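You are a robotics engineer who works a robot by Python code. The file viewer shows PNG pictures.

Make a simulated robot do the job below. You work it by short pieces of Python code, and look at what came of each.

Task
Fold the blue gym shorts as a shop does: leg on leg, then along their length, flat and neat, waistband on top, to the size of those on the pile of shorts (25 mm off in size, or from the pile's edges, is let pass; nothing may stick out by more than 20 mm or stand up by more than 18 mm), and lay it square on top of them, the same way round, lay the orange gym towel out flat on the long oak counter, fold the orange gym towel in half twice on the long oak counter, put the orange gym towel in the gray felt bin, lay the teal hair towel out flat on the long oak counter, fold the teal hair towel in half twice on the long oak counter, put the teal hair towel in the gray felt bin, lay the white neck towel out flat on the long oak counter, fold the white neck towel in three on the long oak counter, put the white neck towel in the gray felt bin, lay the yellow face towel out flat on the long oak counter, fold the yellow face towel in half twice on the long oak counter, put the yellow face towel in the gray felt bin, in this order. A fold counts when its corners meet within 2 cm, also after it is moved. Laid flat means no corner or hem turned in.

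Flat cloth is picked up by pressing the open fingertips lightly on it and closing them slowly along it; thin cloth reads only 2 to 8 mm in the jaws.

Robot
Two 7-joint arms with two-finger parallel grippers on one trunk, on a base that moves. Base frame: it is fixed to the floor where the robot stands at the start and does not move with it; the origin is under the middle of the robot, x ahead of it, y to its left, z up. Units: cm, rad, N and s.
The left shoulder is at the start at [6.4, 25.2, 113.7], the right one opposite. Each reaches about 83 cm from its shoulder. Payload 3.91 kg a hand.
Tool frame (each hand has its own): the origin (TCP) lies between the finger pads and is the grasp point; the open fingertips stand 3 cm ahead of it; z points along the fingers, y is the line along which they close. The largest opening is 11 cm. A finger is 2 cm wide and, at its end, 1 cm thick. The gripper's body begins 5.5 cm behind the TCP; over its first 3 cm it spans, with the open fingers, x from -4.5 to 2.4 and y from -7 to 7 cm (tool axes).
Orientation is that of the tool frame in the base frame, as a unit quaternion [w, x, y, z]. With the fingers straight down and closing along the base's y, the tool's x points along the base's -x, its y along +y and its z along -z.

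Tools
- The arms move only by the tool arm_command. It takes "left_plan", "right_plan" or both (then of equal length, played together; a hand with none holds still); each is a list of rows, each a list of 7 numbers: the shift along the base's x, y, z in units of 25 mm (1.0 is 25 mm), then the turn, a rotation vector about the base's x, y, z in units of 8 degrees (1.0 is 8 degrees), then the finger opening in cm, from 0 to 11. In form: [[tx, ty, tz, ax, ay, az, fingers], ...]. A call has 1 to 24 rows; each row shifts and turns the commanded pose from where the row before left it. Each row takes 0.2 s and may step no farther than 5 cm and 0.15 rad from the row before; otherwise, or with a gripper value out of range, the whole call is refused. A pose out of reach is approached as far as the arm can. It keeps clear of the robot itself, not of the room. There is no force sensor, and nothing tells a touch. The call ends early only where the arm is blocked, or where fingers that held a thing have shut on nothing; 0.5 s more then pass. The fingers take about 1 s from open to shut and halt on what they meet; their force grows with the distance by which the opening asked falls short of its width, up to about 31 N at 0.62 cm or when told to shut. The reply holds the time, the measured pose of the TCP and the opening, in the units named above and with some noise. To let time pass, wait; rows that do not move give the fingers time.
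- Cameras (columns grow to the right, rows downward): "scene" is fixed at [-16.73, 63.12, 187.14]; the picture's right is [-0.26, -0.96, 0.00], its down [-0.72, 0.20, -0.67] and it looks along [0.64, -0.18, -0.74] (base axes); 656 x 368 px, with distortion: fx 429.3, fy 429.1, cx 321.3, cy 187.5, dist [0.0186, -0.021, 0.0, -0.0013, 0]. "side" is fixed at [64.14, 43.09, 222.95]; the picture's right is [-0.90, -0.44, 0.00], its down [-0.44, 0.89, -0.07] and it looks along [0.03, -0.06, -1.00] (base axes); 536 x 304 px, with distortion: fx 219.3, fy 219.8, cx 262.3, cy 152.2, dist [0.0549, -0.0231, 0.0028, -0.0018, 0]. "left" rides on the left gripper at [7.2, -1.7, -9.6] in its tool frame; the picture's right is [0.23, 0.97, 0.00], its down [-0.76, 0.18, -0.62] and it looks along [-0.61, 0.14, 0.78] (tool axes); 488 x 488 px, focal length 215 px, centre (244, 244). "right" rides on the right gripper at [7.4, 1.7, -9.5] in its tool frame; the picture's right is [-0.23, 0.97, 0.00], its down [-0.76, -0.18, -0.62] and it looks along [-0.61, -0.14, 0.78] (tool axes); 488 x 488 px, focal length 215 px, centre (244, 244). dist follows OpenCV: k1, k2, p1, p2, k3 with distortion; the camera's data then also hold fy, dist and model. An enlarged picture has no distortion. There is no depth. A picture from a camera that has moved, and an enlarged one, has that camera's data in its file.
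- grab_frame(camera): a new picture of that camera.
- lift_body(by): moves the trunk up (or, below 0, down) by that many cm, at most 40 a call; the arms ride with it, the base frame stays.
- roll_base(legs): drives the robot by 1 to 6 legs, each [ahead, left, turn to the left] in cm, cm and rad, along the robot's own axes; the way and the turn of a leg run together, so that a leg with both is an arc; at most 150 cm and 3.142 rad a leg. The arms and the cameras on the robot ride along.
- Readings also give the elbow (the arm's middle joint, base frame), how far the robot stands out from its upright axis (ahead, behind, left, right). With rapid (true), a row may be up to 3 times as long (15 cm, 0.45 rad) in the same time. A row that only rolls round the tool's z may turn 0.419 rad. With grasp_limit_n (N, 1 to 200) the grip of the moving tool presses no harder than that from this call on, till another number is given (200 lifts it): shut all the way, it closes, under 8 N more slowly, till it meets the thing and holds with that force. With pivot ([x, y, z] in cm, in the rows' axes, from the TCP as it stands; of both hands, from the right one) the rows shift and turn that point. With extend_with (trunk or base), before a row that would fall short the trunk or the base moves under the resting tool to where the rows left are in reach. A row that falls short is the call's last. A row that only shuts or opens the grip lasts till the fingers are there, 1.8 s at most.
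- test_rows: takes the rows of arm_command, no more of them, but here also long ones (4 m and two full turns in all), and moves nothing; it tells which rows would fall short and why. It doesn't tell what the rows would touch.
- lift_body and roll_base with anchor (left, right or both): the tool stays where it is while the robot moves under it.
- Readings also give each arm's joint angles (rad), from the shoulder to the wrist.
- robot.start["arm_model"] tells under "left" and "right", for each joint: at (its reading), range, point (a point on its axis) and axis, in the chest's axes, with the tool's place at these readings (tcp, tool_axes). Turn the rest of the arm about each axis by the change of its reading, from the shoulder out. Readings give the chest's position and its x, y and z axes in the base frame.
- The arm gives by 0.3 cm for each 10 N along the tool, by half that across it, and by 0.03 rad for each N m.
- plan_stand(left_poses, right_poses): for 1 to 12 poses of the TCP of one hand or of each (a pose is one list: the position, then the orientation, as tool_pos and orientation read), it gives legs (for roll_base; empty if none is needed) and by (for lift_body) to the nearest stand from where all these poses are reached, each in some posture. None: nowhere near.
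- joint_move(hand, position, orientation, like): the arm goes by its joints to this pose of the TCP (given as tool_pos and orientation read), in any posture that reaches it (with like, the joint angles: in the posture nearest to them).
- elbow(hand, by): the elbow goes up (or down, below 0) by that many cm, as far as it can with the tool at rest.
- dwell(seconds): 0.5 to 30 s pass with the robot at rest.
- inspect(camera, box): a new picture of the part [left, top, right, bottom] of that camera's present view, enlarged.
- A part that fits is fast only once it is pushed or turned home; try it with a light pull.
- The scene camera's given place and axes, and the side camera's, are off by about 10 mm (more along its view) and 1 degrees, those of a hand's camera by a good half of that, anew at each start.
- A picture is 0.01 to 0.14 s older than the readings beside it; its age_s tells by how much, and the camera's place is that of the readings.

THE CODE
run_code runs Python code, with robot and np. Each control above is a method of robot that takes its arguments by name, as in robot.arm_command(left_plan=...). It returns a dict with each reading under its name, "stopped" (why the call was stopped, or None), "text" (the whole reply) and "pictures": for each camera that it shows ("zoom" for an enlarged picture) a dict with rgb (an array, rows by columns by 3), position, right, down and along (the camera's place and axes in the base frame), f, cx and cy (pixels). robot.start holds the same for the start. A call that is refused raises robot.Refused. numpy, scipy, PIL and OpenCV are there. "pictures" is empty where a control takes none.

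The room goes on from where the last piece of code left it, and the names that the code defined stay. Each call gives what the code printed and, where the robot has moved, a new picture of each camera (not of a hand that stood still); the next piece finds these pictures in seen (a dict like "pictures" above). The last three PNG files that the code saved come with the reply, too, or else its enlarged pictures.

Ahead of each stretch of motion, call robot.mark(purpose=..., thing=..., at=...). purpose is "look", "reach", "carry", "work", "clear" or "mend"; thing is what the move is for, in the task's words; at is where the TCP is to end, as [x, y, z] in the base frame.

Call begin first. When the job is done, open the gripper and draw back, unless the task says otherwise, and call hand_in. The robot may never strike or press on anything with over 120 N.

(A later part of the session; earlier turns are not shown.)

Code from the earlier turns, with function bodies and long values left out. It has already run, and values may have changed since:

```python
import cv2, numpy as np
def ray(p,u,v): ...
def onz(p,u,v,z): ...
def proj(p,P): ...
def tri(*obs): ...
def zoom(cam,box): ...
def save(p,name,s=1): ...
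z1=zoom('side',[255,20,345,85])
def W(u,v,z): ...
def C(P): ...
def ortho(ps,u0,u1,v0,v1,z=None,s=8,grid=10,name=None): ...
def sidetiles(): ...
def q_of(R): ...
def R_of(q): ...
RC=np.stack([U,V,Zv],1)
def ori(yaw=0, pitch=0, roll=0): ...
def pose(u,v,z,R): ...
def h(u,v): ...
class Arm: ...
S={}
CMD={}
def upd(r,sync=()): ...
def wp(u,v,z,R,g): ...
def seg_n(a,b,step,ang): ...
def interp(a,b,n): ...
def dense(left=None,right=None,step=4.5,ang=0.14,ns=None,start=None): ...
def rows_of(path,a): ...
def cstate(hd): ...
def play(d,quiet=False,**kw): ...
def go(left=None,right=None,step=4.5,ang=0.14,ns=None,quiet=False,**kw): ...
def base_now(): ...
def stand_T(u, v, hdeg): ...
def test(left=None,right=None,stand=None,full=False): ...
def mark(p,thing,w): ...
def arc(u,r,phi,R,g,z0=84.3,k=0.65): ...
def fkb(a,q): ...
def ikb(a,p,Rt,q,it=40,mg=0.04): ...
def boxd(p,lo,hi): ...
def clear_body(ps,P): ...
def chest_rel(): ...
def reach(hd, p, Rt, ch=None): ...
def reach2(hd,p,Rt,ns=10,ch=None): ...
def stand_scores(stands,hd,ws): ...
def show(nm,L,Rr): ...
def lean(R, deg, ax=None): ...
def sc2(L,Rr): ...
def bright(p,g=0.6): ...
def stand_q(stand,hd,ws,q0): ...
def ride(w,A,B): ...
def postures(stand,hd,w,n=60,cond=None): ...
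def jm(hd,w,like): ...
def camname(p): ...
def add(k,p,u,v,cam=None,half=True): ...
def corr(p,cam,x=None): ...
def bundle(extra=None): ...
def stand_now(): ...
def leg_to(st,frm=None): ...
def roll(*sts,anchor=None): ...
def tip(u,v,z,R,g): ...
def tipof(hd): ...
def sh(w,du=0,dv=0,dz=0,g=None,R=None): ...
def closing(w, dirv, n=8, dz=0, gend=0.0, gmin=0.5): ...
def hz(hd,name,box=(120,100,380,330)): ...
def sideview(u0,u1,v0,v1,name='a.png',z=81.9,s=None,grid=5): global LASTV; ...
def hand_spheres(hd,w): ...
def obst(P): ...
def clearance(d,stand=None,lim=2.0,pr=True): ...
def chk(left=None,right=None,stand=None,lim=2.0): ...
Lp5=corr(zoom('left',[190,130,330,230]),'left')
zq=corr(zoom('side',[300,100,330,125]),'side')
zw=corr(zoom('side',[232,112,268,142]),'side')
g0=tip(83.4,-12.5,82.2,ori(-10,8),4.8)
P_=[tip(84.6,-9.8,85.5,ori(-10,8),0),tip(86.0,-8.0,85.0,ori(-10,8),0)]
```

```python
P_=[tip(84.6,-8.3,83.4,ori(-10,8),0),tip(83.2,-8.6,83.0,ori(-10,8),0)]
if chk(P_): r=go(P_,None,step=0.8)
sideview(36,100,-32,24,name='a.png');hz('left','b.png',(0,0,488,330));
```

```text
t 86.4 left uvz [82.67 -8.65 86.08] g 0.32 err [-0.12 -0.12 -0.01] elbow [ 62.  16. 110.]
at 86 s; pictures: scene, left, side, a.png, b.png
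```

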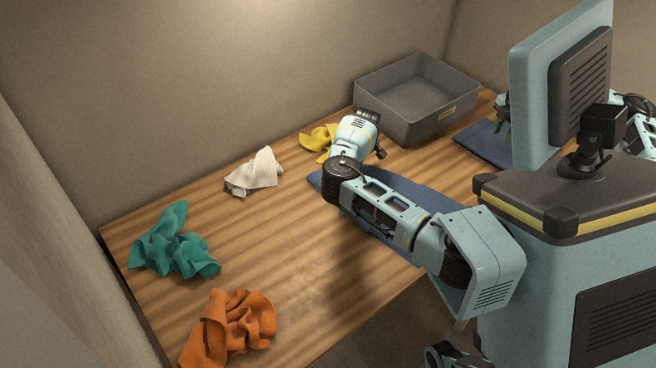

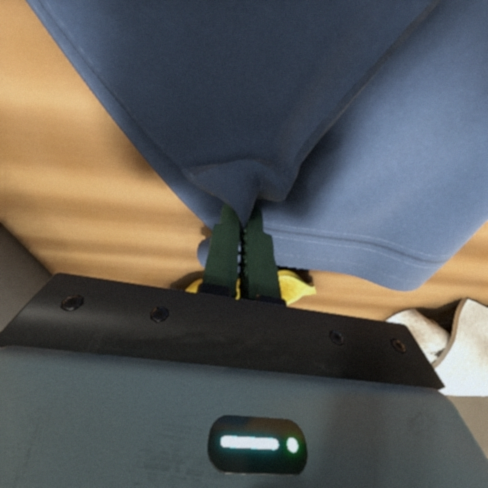

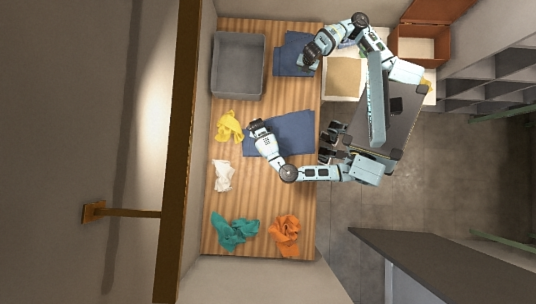

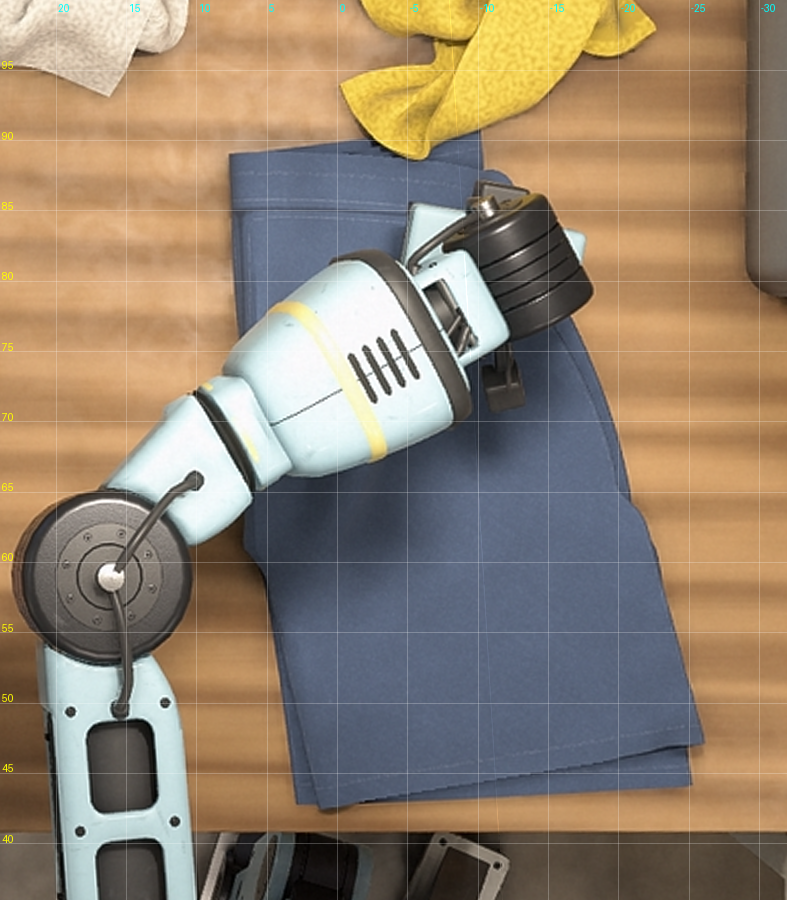

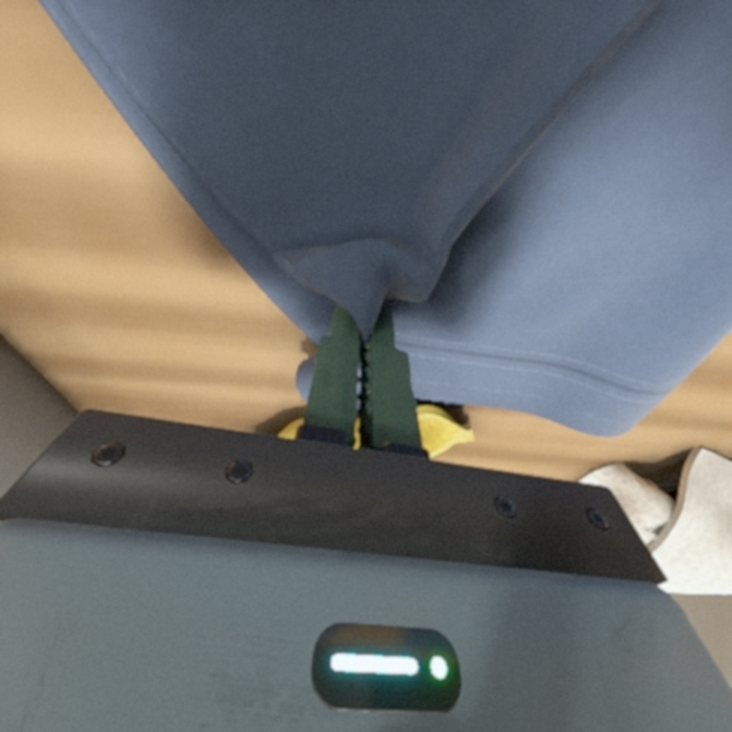

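```python
w1=tip(85.6,-7.6,83.6,ori(-10,8),0)
Lq=[w1,sh(w1,du=-.3,dv=-2.2,g=5),tip(84.5,-11.5,89,ori(-15,8),5),tip(72,2,92,ori(-60,5),5),tip(64,9,90,ori(-90,10),5)]
Rq=[None,None,tip(52,-38,95,ori(60,0),3),tip(48,-29,90,ori(20,0),2),tip(47.7,-27.3,85,ori(0,0),2)]
mark('mend','blue gym shorts',Rq[-1])
if chk(Lq,Rq): r=go(Lq,Rq,step=[1,.8,2.5,4,4])
sideview(36,100,-32,24,name='a.png');Rp6=corr(zoom('right',[100,60,400,300]),'right');save(bright(Rp6,.7),'b.png',2)
```

```text
t 90.7 left uvz [63.9   9.43 93.15] g 5.02 err [-0.1  -0.09  0.05] elbow [ 49.  40. 113.]
t 90.7 right uvz [ 47.58 -27.32  88.05] g 2.02 err [-0.12 -0.02  0.05] elbow [ 37. -56. 106.]
at 91 s; pictures: scene, right, left, side, a.png, b.png
```

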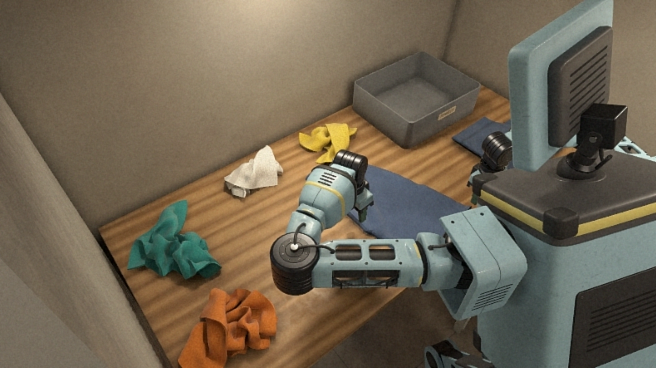

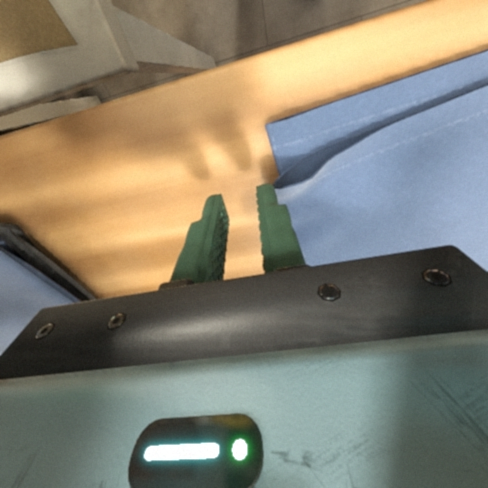

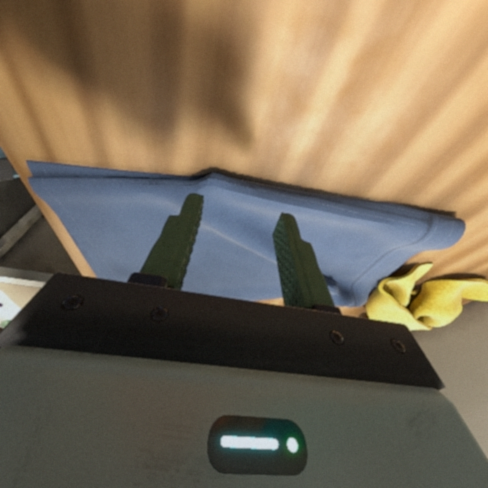

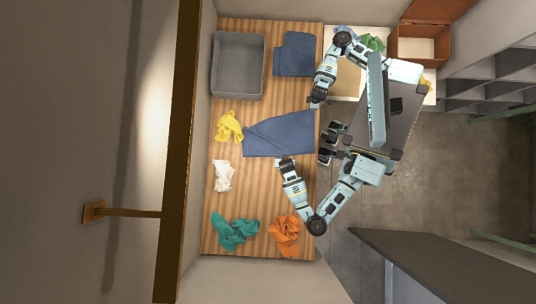

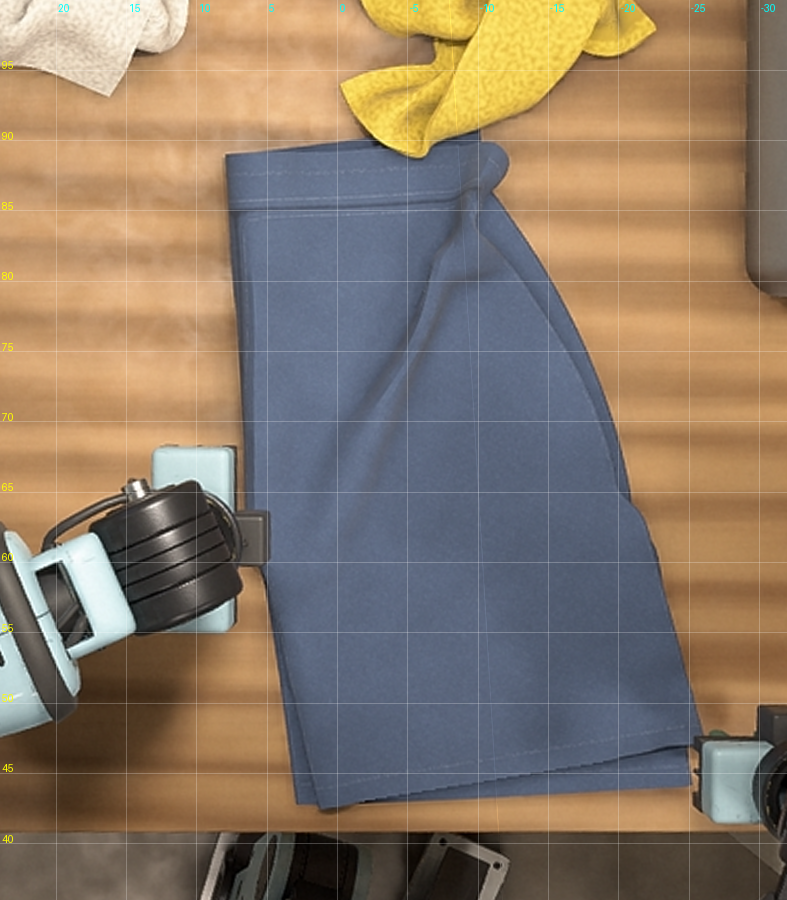

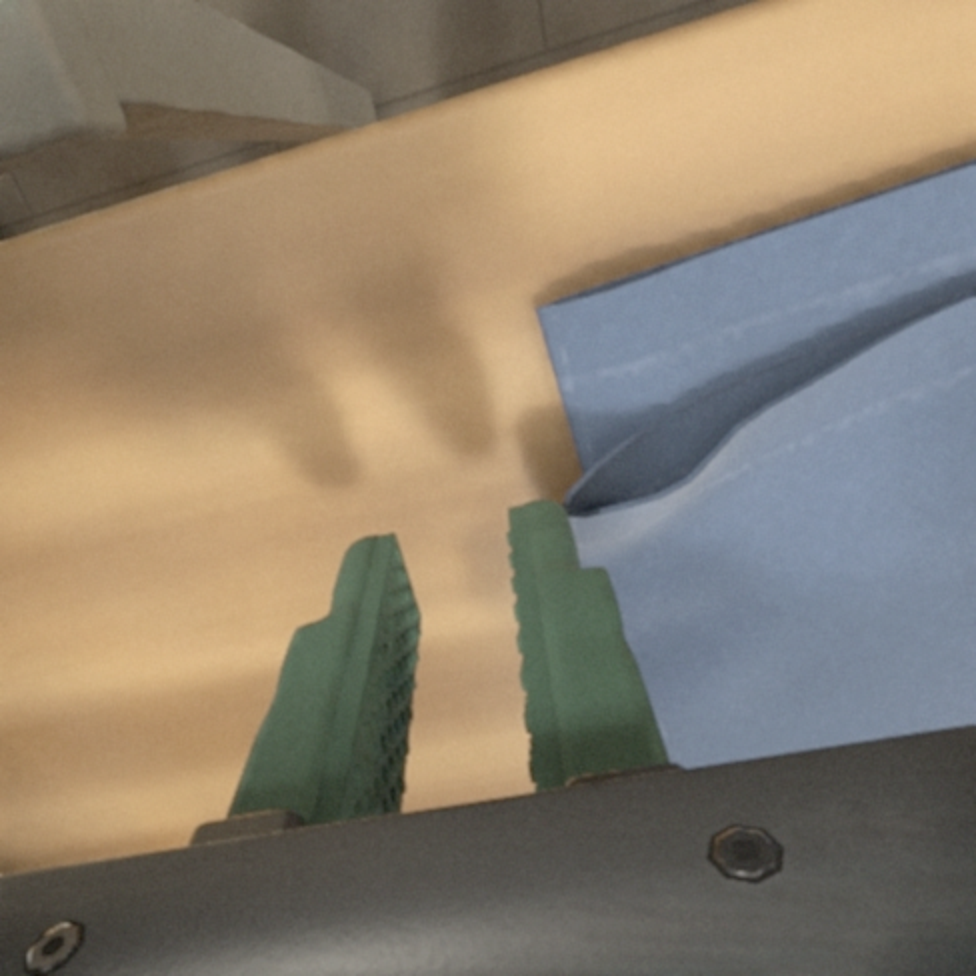

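```python
save(bright(zoom('right',[250,120,400,230]),.7),'a.png',2)
save(bright(zoom('scene',[300,135,390,200]),.7),'b.png',2)
save(bright(zoom('left',[290,190,488,330]),.7),'c.png',2)
```

```text
at 91 s; pictures: a.png, b.png, c.png
```

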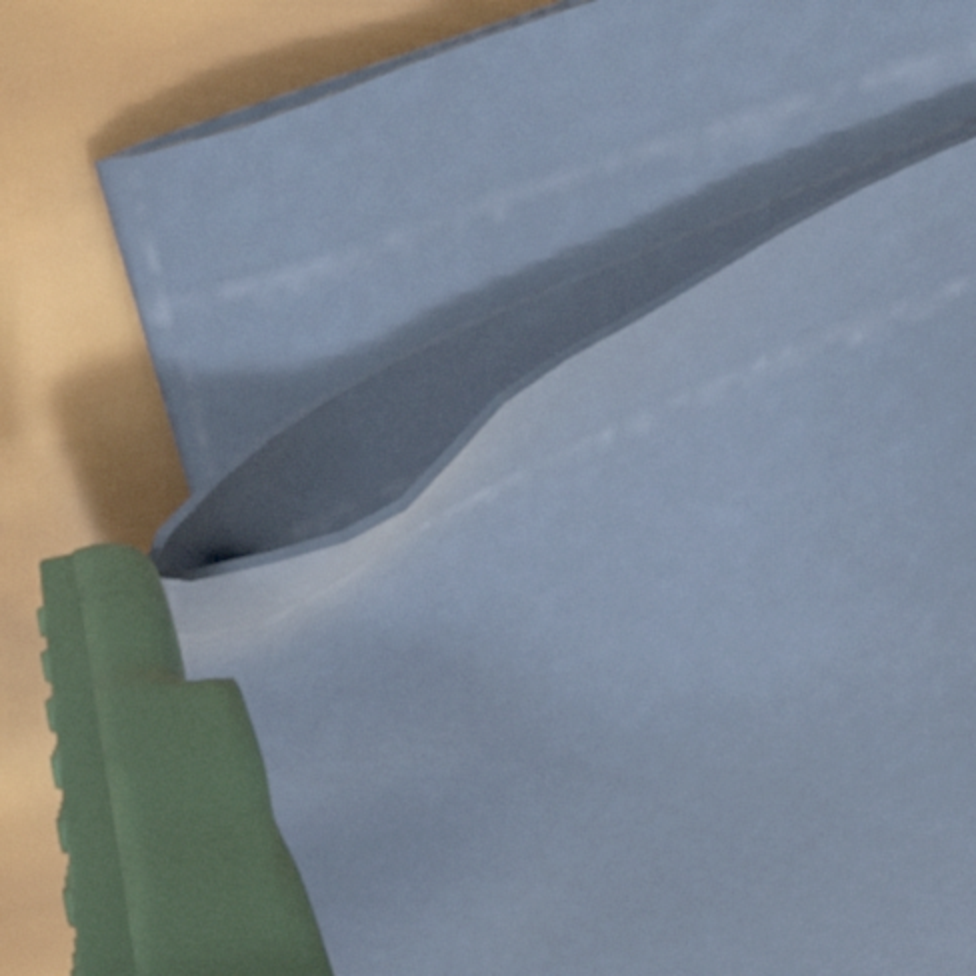

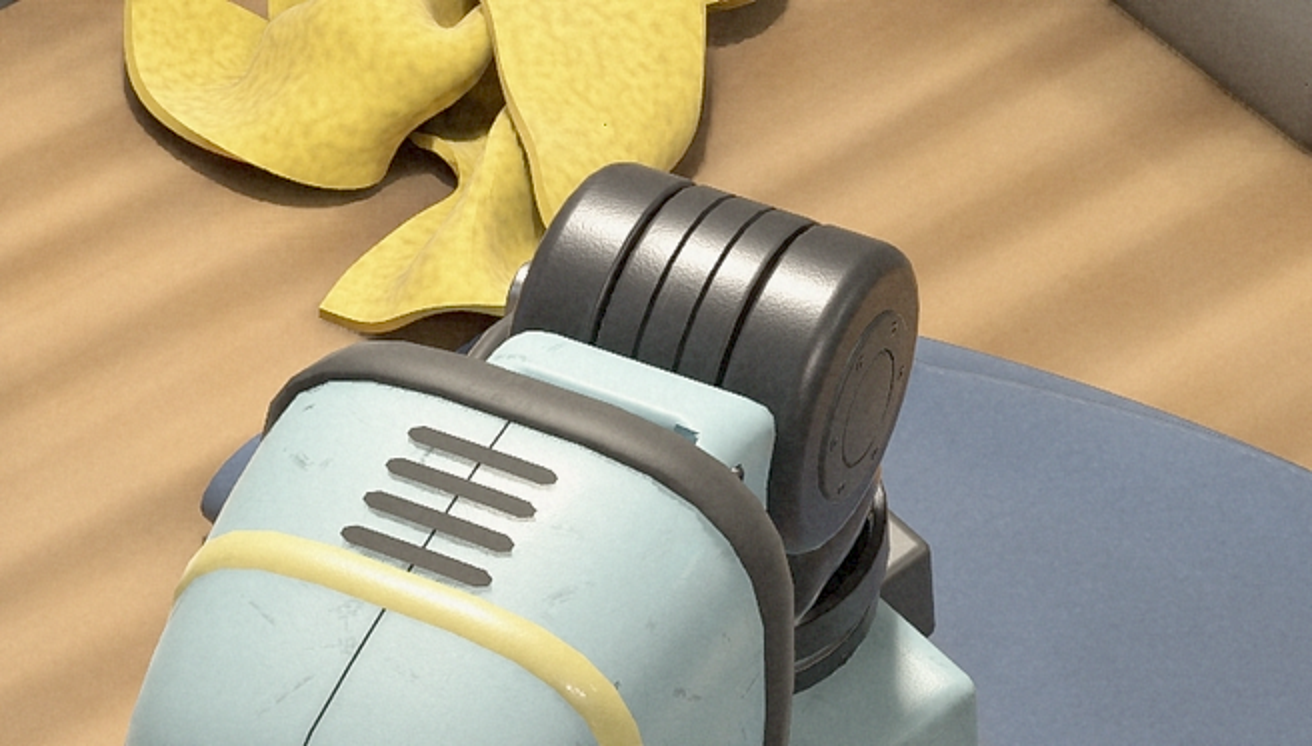

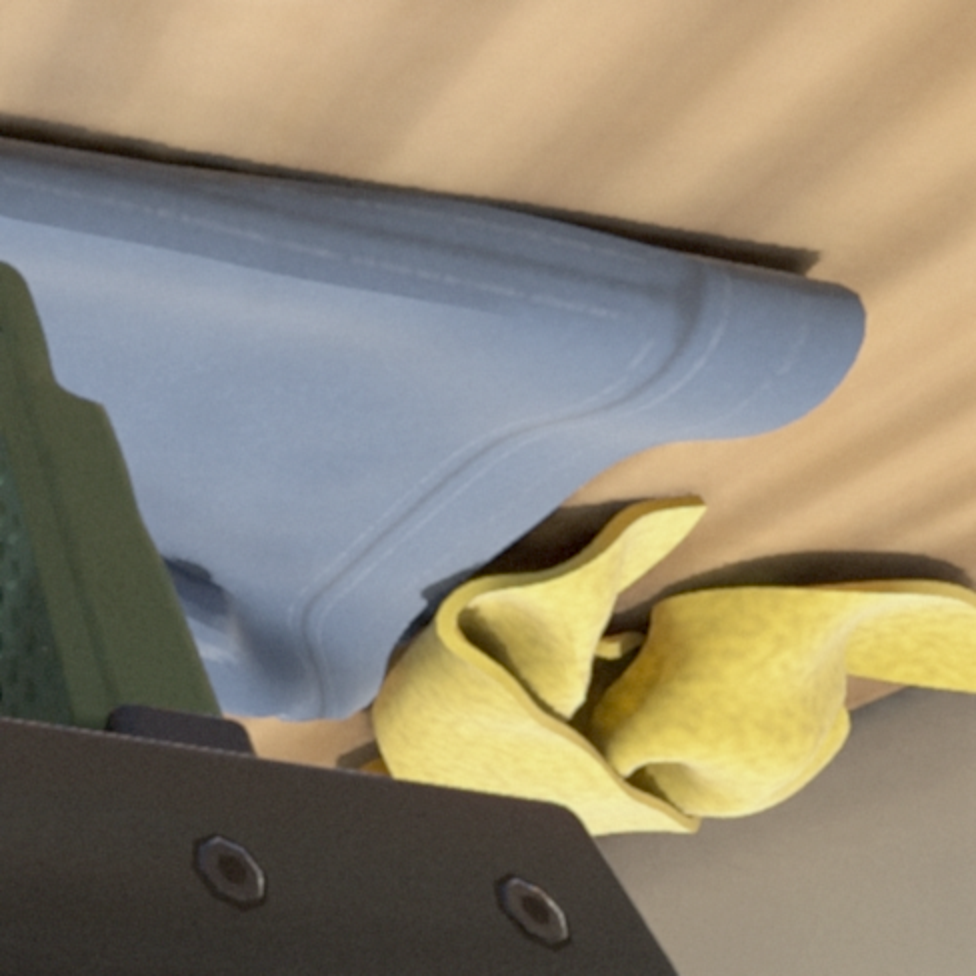

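```python
Rp7=corr(zoom('right',[250,120,400,230]),'right')
for z in(82,82.5,83): print('top corner',C(onz(Rp7,*h(150,560),z)).round(2),'bottom corner',C(onz(Rp7,*h(98,160),81.9)).round(2),'bottom edge',C(onz(Rp7,*h(190,490),81.9)).round(2))
print('finger',C(onz(Rp7,*h(42,562),tipof('right')[2])).round(2),tipof('right'))
g0=tip(48.1,-27.2,81.55,ori(0,0),2)
r=go(None,[g0],step=0.9)
print(tipof('right'))
save(bright(zoom('right',[200,100,400,260]),.7),'a.png',2)
```

```text
top corner [ 47.7  -25.13  82.  ] bottom corner [ 43.61 -24.99  81.9 ] bottom edge [ 47.04 -24.57  81.9 ]
top corner [ 47.47 -25.15  82.5 ] bottom corner [ 43.61 -24.99  81.9 ] bottom edge [ 47.04 -24.57  81.9 ]
top corner [ 47.25 -25.17  83.  ] bottom corner [ 43.61 -24.99  81.9 ] bottom edge [ 47.04 -24.57  81.9 ]
finger [ 46.12 -26.19  85.05] [ 47.58 -27.33  85.05]
t 91.9 right uvz [ 47.97 -27.22  84.91] g 2.00 err [-0.13 -0.02  0.36] elbow [ 36. -56. 104.]
[ 47.98 -27.21  81.91]
at 92 s; pictures: scene, right, side, a.png
```

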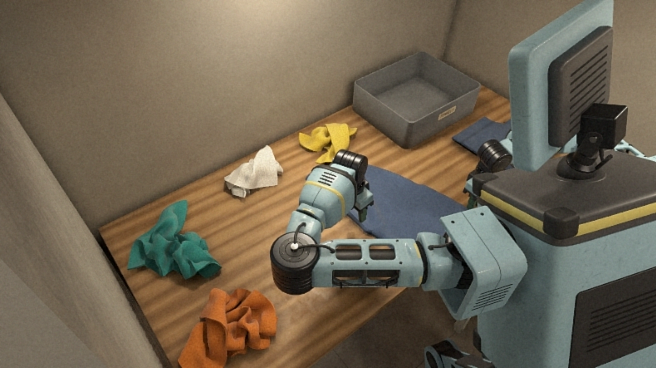

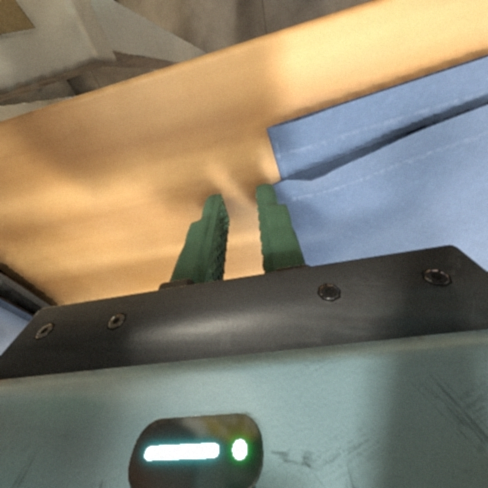

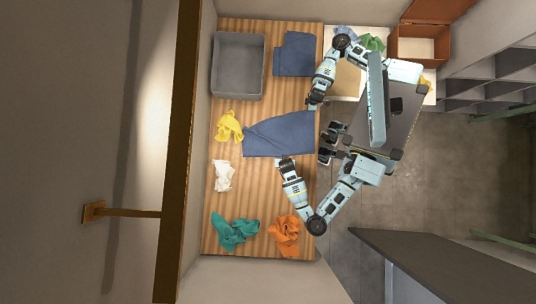

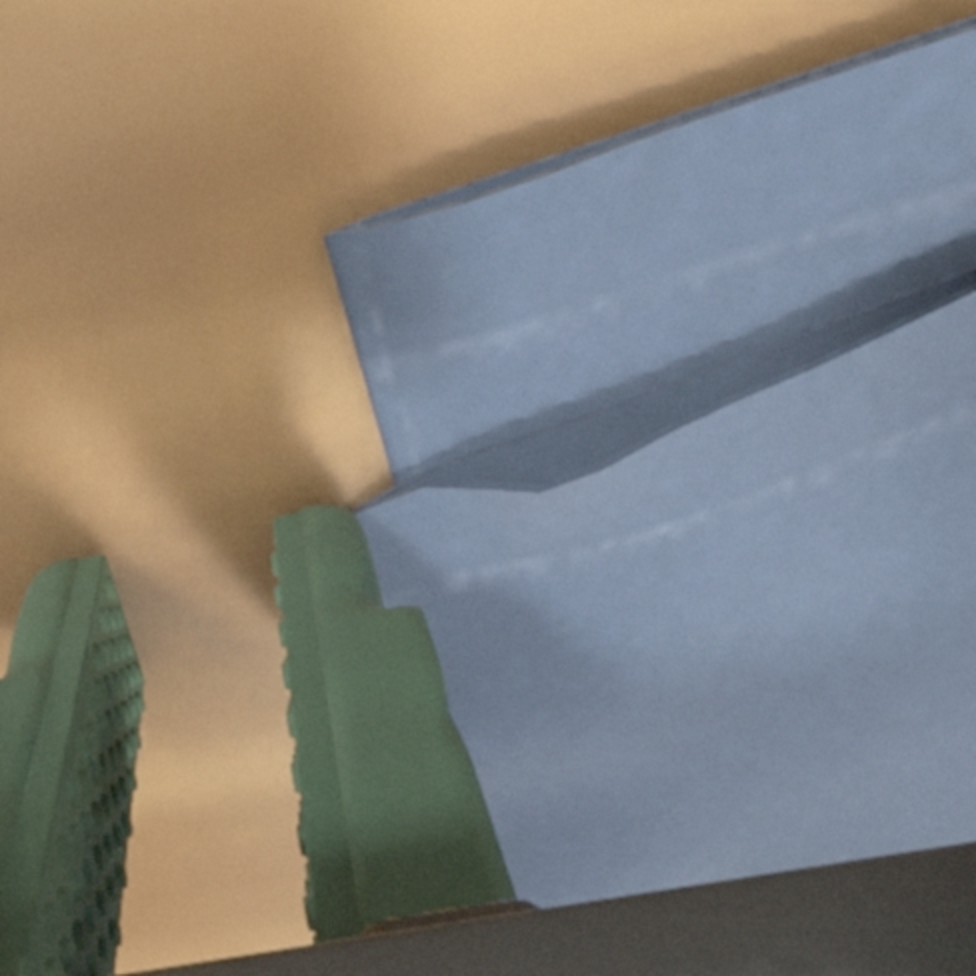

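```python
r=go(None,[tip(45.2,-27.2,81.72,ori(0,0),2)],step=0.6)
save(bright(zoom('right',[200,100,400,260]),.7),'b.png',2);sideview(36,100,-32,24,name='a.png');
```

```text
t 93.2 right uvz [ 45.26 -27.22  84.93] g 2.02 err [ 0.06 -0.02  0.21] elbow [ 36. -57. 104.]
at 93 s; pictures: scene, right, side, b.png, a.png
```

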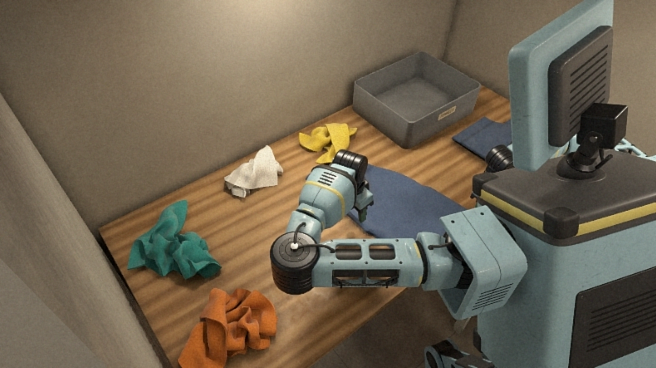

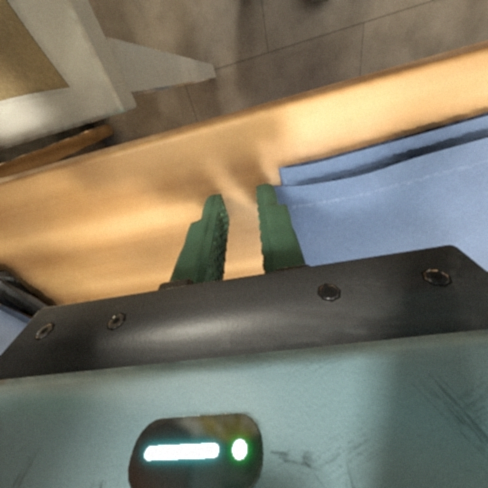

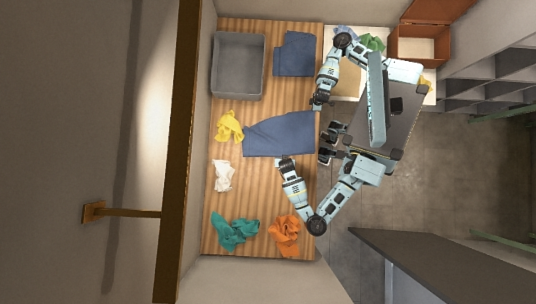

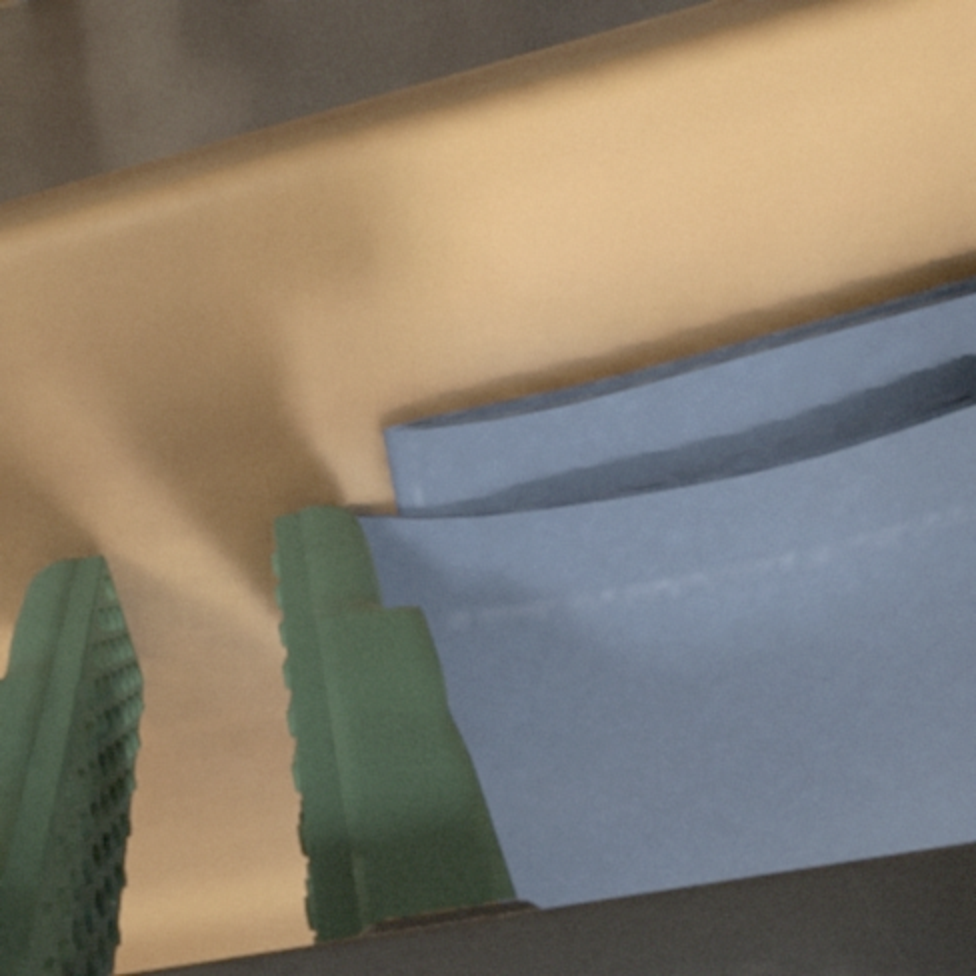

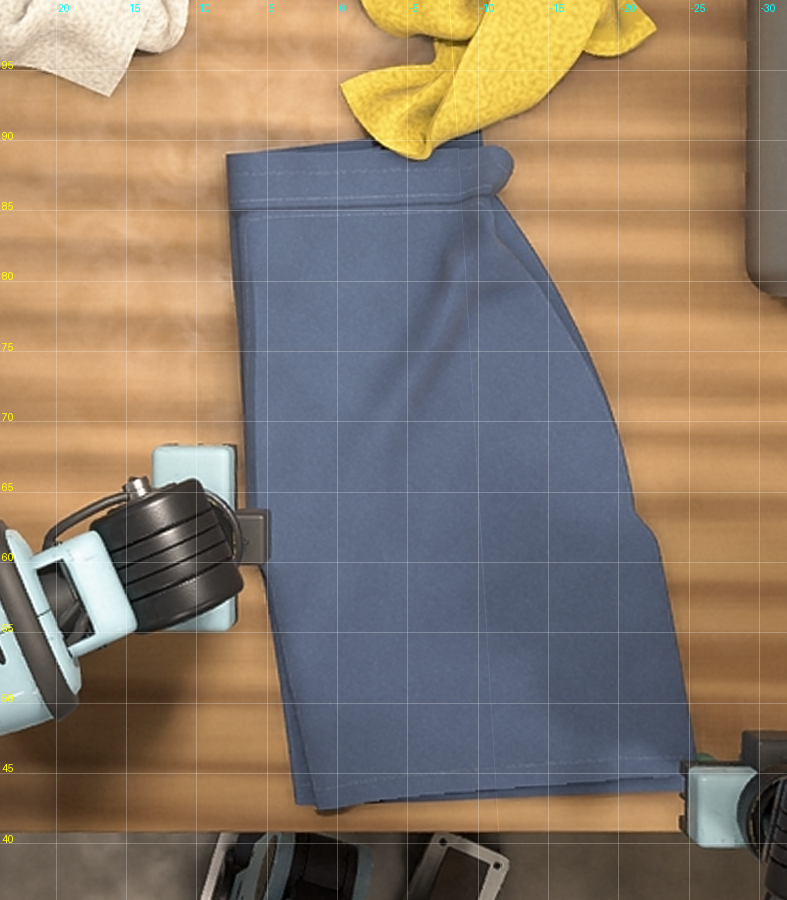

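```python
sideview(38,80,-84,-38,z=83.3,name='a.png',s=20,grid=2)
ortho([corr(z1,'side')],38,80,-84,-38,z=83.3,s=20,grid=2,name='a.png')
def fw(deg,yaw=-90): return lean(ori(yaw,0),deg)
VL,VR=-48.6,-70.8
def laypath(v,t0=75,t1=55): return [tip(73.5,v,108,fw(t0),0),tip(62,v,97,fw((t0+t1)/2),0),tip(49,v,85,fw(t1),0),tip(43,v,86.5,fw(t1),3)]
stands=[(u,v,hh) for u in(16,19,22,25) for v in(-15,-12,-9) for hh in(-65,-60,-55,-50,-45,-40)]
for t0,t1 in[(75,55),(75,45),(85,50)]:
    m=sc2(laypath(VL,t0,t1),laypath(VR,t0,t1))
    print(t0,t1,[(stands[i],round(float(m[i]),1)) for i in np.argsort(-m)[:10]])
zt=corr(zoom('side',[385,0,470,110]),'side');save(bright(zt,.7),'b.png',2)
```

```text
75 55 [((22, -15, -65), 1.0), ((16, -15, -50), 0.6), ((19, -15, -55), 0.4), ((22, -15, -60), 0.3), ((25, -15, -65), 0.2), ((19, -15, -60), -50.0), ((16, -15, -55), -50.2), ((16, -12, -50), -50.5), ((19, -12, -55), -50.5), ((22, -12, -60), -50.5)]
75 45 [((16, -15, -50), 2.6), ((19, -15, -55), 2.4), ((22, -15, -60), 2.3), ((25, -15, -65), 2.2), ((19, -12, -55), 2.2), ((25, -12, -65), 2.1), ((22, -12, -60), 2.1), ((16, -12, -50), 1.9), ((16, -15, -45), 1.6), ((19, -15, -50), 1.4)]
85 50 [((16, -15, -55), 2.4), ((19, -15, -60), 2.3), ((16, -15, -50), 1.6), ((19, -15, -55), 1.4), ((16, -12, -50), 1.3), ((22, -15, -60), 1.2), ((19, -12, -55), 1.2), ((25, -15, -65), 1.1), ((22, -12, -60), 1.1), ((25, -12, -65), 1.0)]
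at 93 s; pictures: a.png, b.png
```

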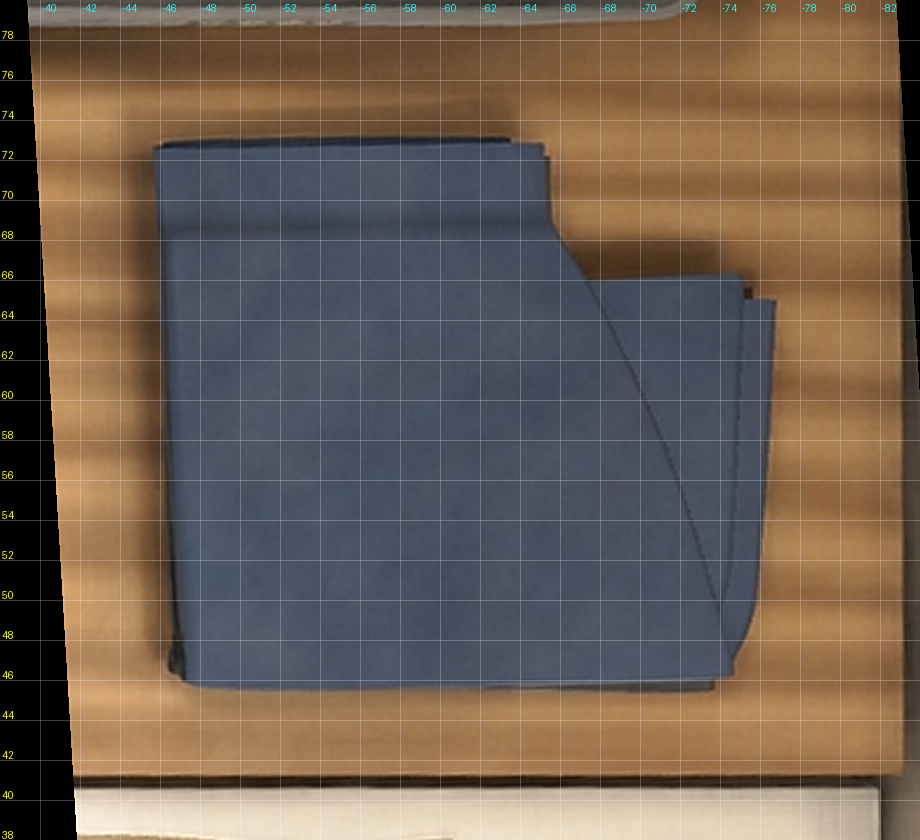

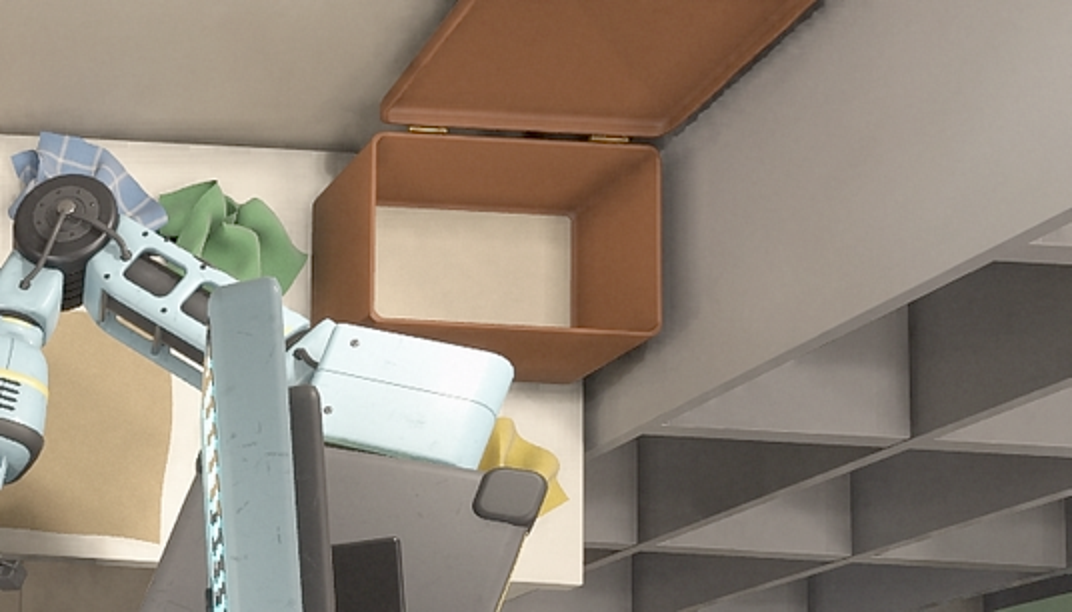

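```python
b0=onz(zt,*h(313,203),78.3);print('box base',C(b0),C(onz(zt,*h(580,381),78.3)))
for z in(90,95,100,105): print(z,C(onz(zt,*h(372,135),z)).round(1),C(onz(zt,*h(660,332),z)).round(1))
_obst=obst
def obst(P):
    d=_obst(P);d['box']=np.minimum(boxd(P@RC,[-34,-82,78],[2,-52,97]),boxd(P@RC,[-34,-82,78],[2,-73,125]));return d
for st_ in[(19,-14,-55),(17,-14,-51),(21,-14,-58)]:
  for t1 in(45,52):
    Lq=[ride(tip(64,3.6,108,fw(60),0),stand_now(),st_)];Rq=[ride(tip(64,-18.6,108,fw(60),0),stand_now(),st_)]
    print(st_,t1,test(Lq+laypath(VL,75,t1),Rq+laypath(VR,75,t1),st_)); clearance({'left':laypath(VL,75,t1),'right':laypath(VR,75,t1)},st_,lim=4)
save(np.zeros((8,8,3),np.uint8),'n.png')
```

```text
box base [ -2.96040566 -79.02950487  78.3       ] [-35.10729963 -58.79970115  78.3       ]
90 [ -3.  -79.7  90. ] [-34.9 -58.9  90. ]
95 [  0.  -76.2  95. ] [-30.7 -56.2  95. ]
100 [  3.  -72.6 100. ] [-26.5 -53.4 100. ]
105 [  6.  -69.1 105. ] [-22.3 -50.6 105. ]
(19, -14, -55) 45 left hand would fall short: row 1, 2 (row 1: joint 4 at its end (1 is at the shoulder); short by 9.9 cm and 0.611 rad; the last pose is in reach with the trunk moved by -
CLOSE {('right', 'box'): (-7.0, 'elbow', 3)}
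(19, -14, -55) 52 left hand would fall short: row 1, 2, 5 (row 1: joint 4 at its end (1 is at the shoulder); short by 9.9 cm and 0.611 rad; no clear posture reaches the last pose from here
CLOSE {('right', 'box'): (-7.0, 'elbow', 3)}
(17, -14, -51) 45 left hand would fall short: row 1, 2 (row 1: joint 4 at its end (1 is at the shoulder); short by 9.9 cm and 0.611 rad; the last pose is in reach with the trunk moved by -
CLOSE {('right', 'box'): (-7.0, 'elbow', 3)}
(17, -14, -51) 52 left hand would fall short: row 1, 2, 5 (row 1: joint 4 at its end (1 is at the shoulder); short by 9.9 cm and 0.611 rad; no clear posture reaches the last pose from here
CLOSE {('right', 'box'): (-7.0, 'elbow', 3)}
(21, -14, -58) 45 left hand would fall short: row 1, 2 (row 1: joint 4 at its end (1 is at the shoulder); short by 9.9 cm and 0.611 rad; the last pose is in reach with the trunk moved by -
CLOSE {('right', 'box'): (-7.0, 'elbow', 3)}
(21, -14, -58) 52 left hand would fall short: row 1, 2, 5 (row 1: joint 4 at its end (1 is at the shoulder); short by 9.9 cm and 0.611 rad; no clear posture reaches the last pose from here
CLOSE {('right', 'box'): (-7.0, 'elbow', 3)}
at 93 s; pictures: scene, side, n.png
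```

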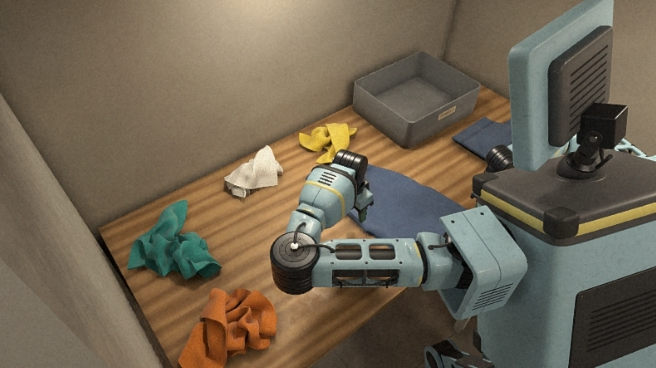

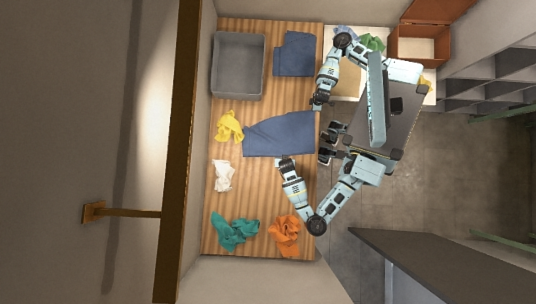

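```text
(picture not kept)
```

```python
def obst(P):
    d=_obst(P);d['box']=np.minimum(boxd(P@RC,[-36,-82,78],[-2.5,-58,90.5]),boxd(P@RC,[-36,-82,78],[-2.5,-77,113]));d['cloths']=boxd(P@RC,[0,-82,78],[36,-60,86]);return d
Lg=tip(63.4,3.7,81.6,ori(-87.5,0),6.4);Rg=tip(64.4,-18.5,81.6,ori(-87.5,0),6.4)
Rq=[tip(44.7,-27.2,81.72,ori(0,0),2),tip(45,-27.3,85,ori(-5,0),2),tip(60,-21,89,ori(-70,0),6),sh(Rg,dz=4),Rg]
Lq=[None,None,tip(63.5,5.5,88,ori(-88,3),6),sh(Lg,dz=4),Lg]
mark('reach','blue gym shorts',Rg)
up=[tip(64,3.7,110,fw(20),0)],[tip(64,-18.5,110,fw(20),0)]
st_=(19,-14,-55);T_=lambda w:ride(w,st_,stand_now())
print(test(Lq+up[0]+[T_(w) for w in laypath(VL,75,45)],Rq+up[1]+[T_(w) for w in laypath(VR,75,45)],full=True))
if chk(Lq,Rq): r=go(Lq[:4],Rq[:4],step=[.5,2,4,3])
sideview(36,100,-32,24,name='a.png');hz('left','b.png',(0,0,488,330));hz('right','c.png',(0,0,488,330));
```

```text
every row is in reach
t 96.7 left uvz [63.23  3.65 88.63] g 6.41 err [-0.17 -0.05  0.03] elbow [ 56.  33. 112.]
t 96.7 right uvz [ 64.42 -18.58  88.58] g 6.29 err [ 0.02 -0.08 -0.02] elbow [ 44. -41. 105.]
at 97 s; pictures: scene, right, left, side, a.png, b.png, c.png
```

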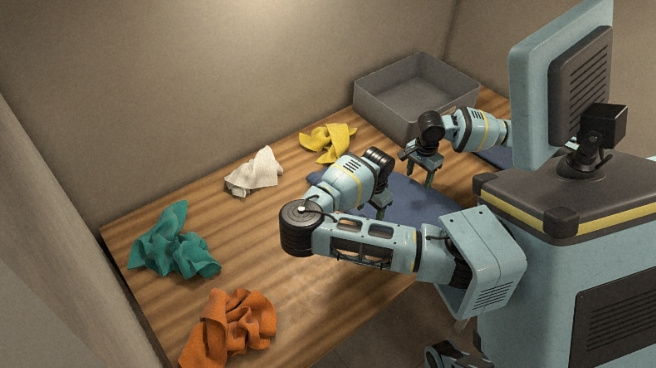

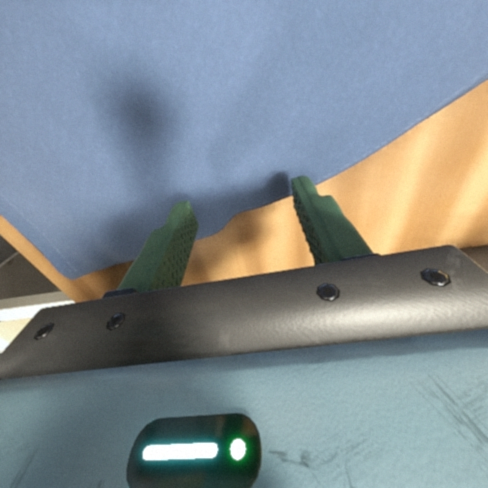

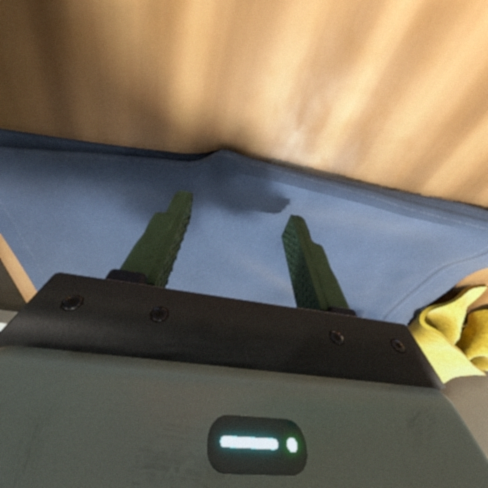

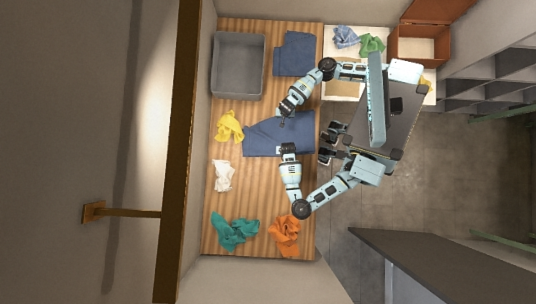

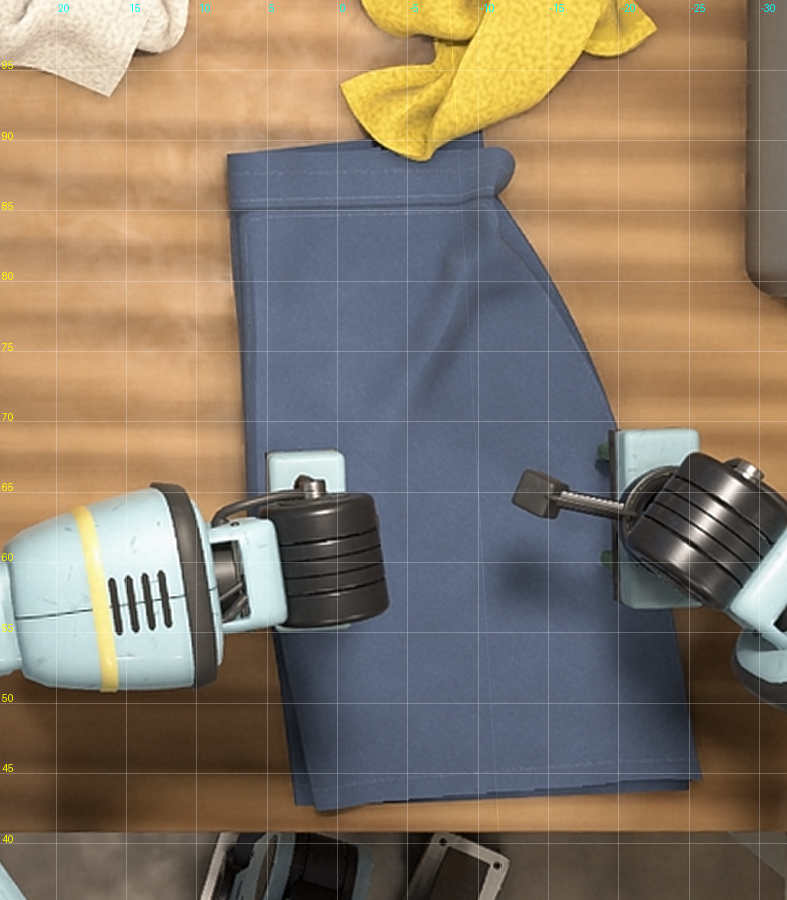

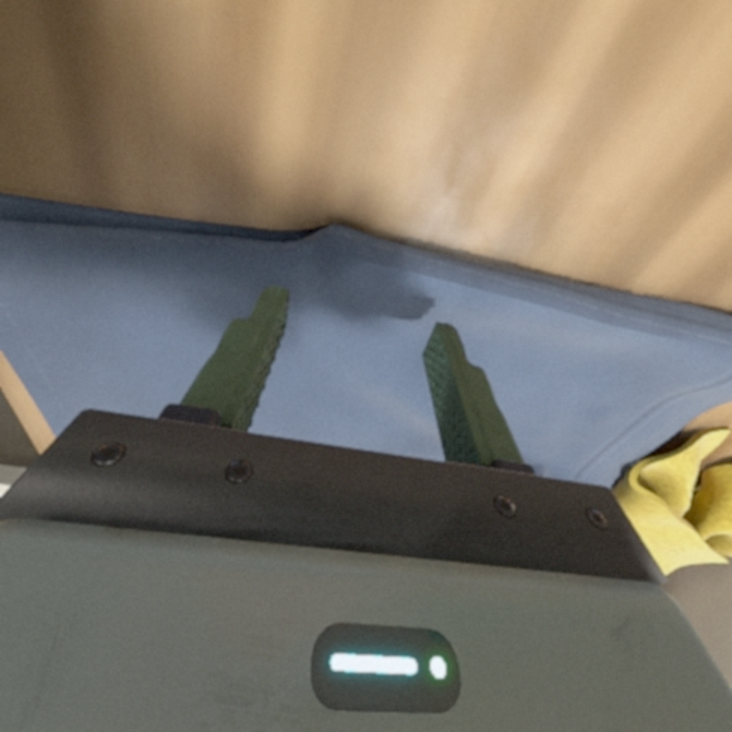

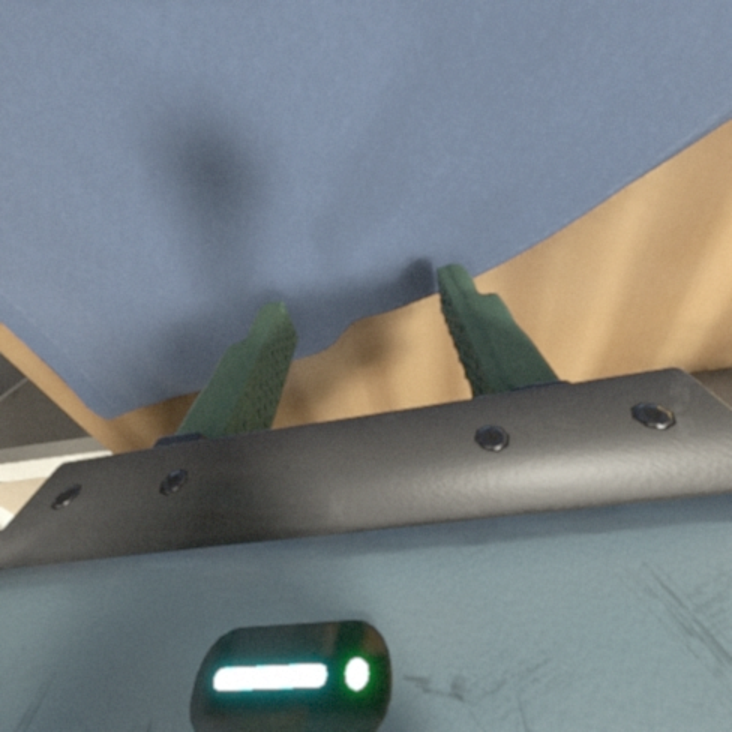

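```python
r=go([Lg],[Rg],step=1.0)
print(tipof('left'),tipof('right'))
def settle(hd,w,press=0.28):
    # commanded pose that presses by 'press' cm, from the measured contact
    e=S[hd+'_tool_pos'][2]-w[0][2]
    return sh(w,dz=e-press) if e>0.1 else sh(w,dz=-press)
Lg2=settle('left',Lg,.33);Rg2=settle('right',Rg,.33)
r=play({'left':closing(Lg2,None,n=8),'right':closing(Rg2,None,n=8)})
hz('left','b.png');hz('right','c.png');sideview(36,100,-32,24,name='a.png');
```

```text
t 97.9 left uvz [63.23  3.6  85.02] g 6.40 err [-0.17 -0.1   0.42] elbow [ 56.  33. 111.]
t 97.9 right uvz [ 64.39 -18.59  85.11] g 6.29 err [-0.01 -0.09  0.51] elbow [ 44. -41. 104.]
[63.24  3.61 82.02] [ 64.38 -18.59  82.11]
STOPPED stopped in row 6 (left hand): the held thing left the tool; the commanded pose is now the measured one time: 100.9
left_tool_pos: [56.96, 27.82, 85.11]
left_orientation: [0.004, 0.537, 0.843, 0.002]
left_gripper_width: 1.56
left_joint angles: [1.946, 1.089, -1.761, 2.138, 1.374, -1.356, -0.108]
left_elbow: [38.8, 51.91, 111.02]
right_tool_pos: [66.57, 7.93, 85.21]
right_orientation: [-0.001, 0.534, 0.845, 0.001]
right_gripper_width: 1.64
right_joint angles: [1.744, -0.052, -1.436, 1.243, 1.241, -1.609, 2.443]
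right_elbow: [56.22, -21.12, 103.88]
left joints allow a turn about the tool's z of: [2.793, -3.142]
right joints allow a turn about the tool's z of: [0.524, -5.411]
trunk travel left (down, up): [-39.7, 11.7]
robot x, y, heading: [17.22, -2.29, 0.046]
stands out: [56.0, 29.0, 60.0, 31.0]
chest position: [21.68, -2.3, 114.23]
chest axes: [[0.8894, 0.0434, -0.4551], [-0.0487, 0.9988, 0.0002], [0.4546, 0.0219, 0.8904]]
stopped in row 6 (left hand): the held thing left the tool; the commanded pose is now the measured one
Traceback (most recent call last):
  File "code54", line 9, in <module>
    r=play({'left':closing(Lg2,None,n=8),'right':closing(Rg2,None,n=8)})
  File "code9", line 42, in play
    print('STOPPED',r['stopped'],r['text']); upd(r,tuple(d)); raise RuntimeError('stopped')
                                                              ^^^^^^^^^^^^^^^^^^^^^^^^^^^^^
RuntimeError: stopped
at 101 s; pictures: scene, right, left, side
```

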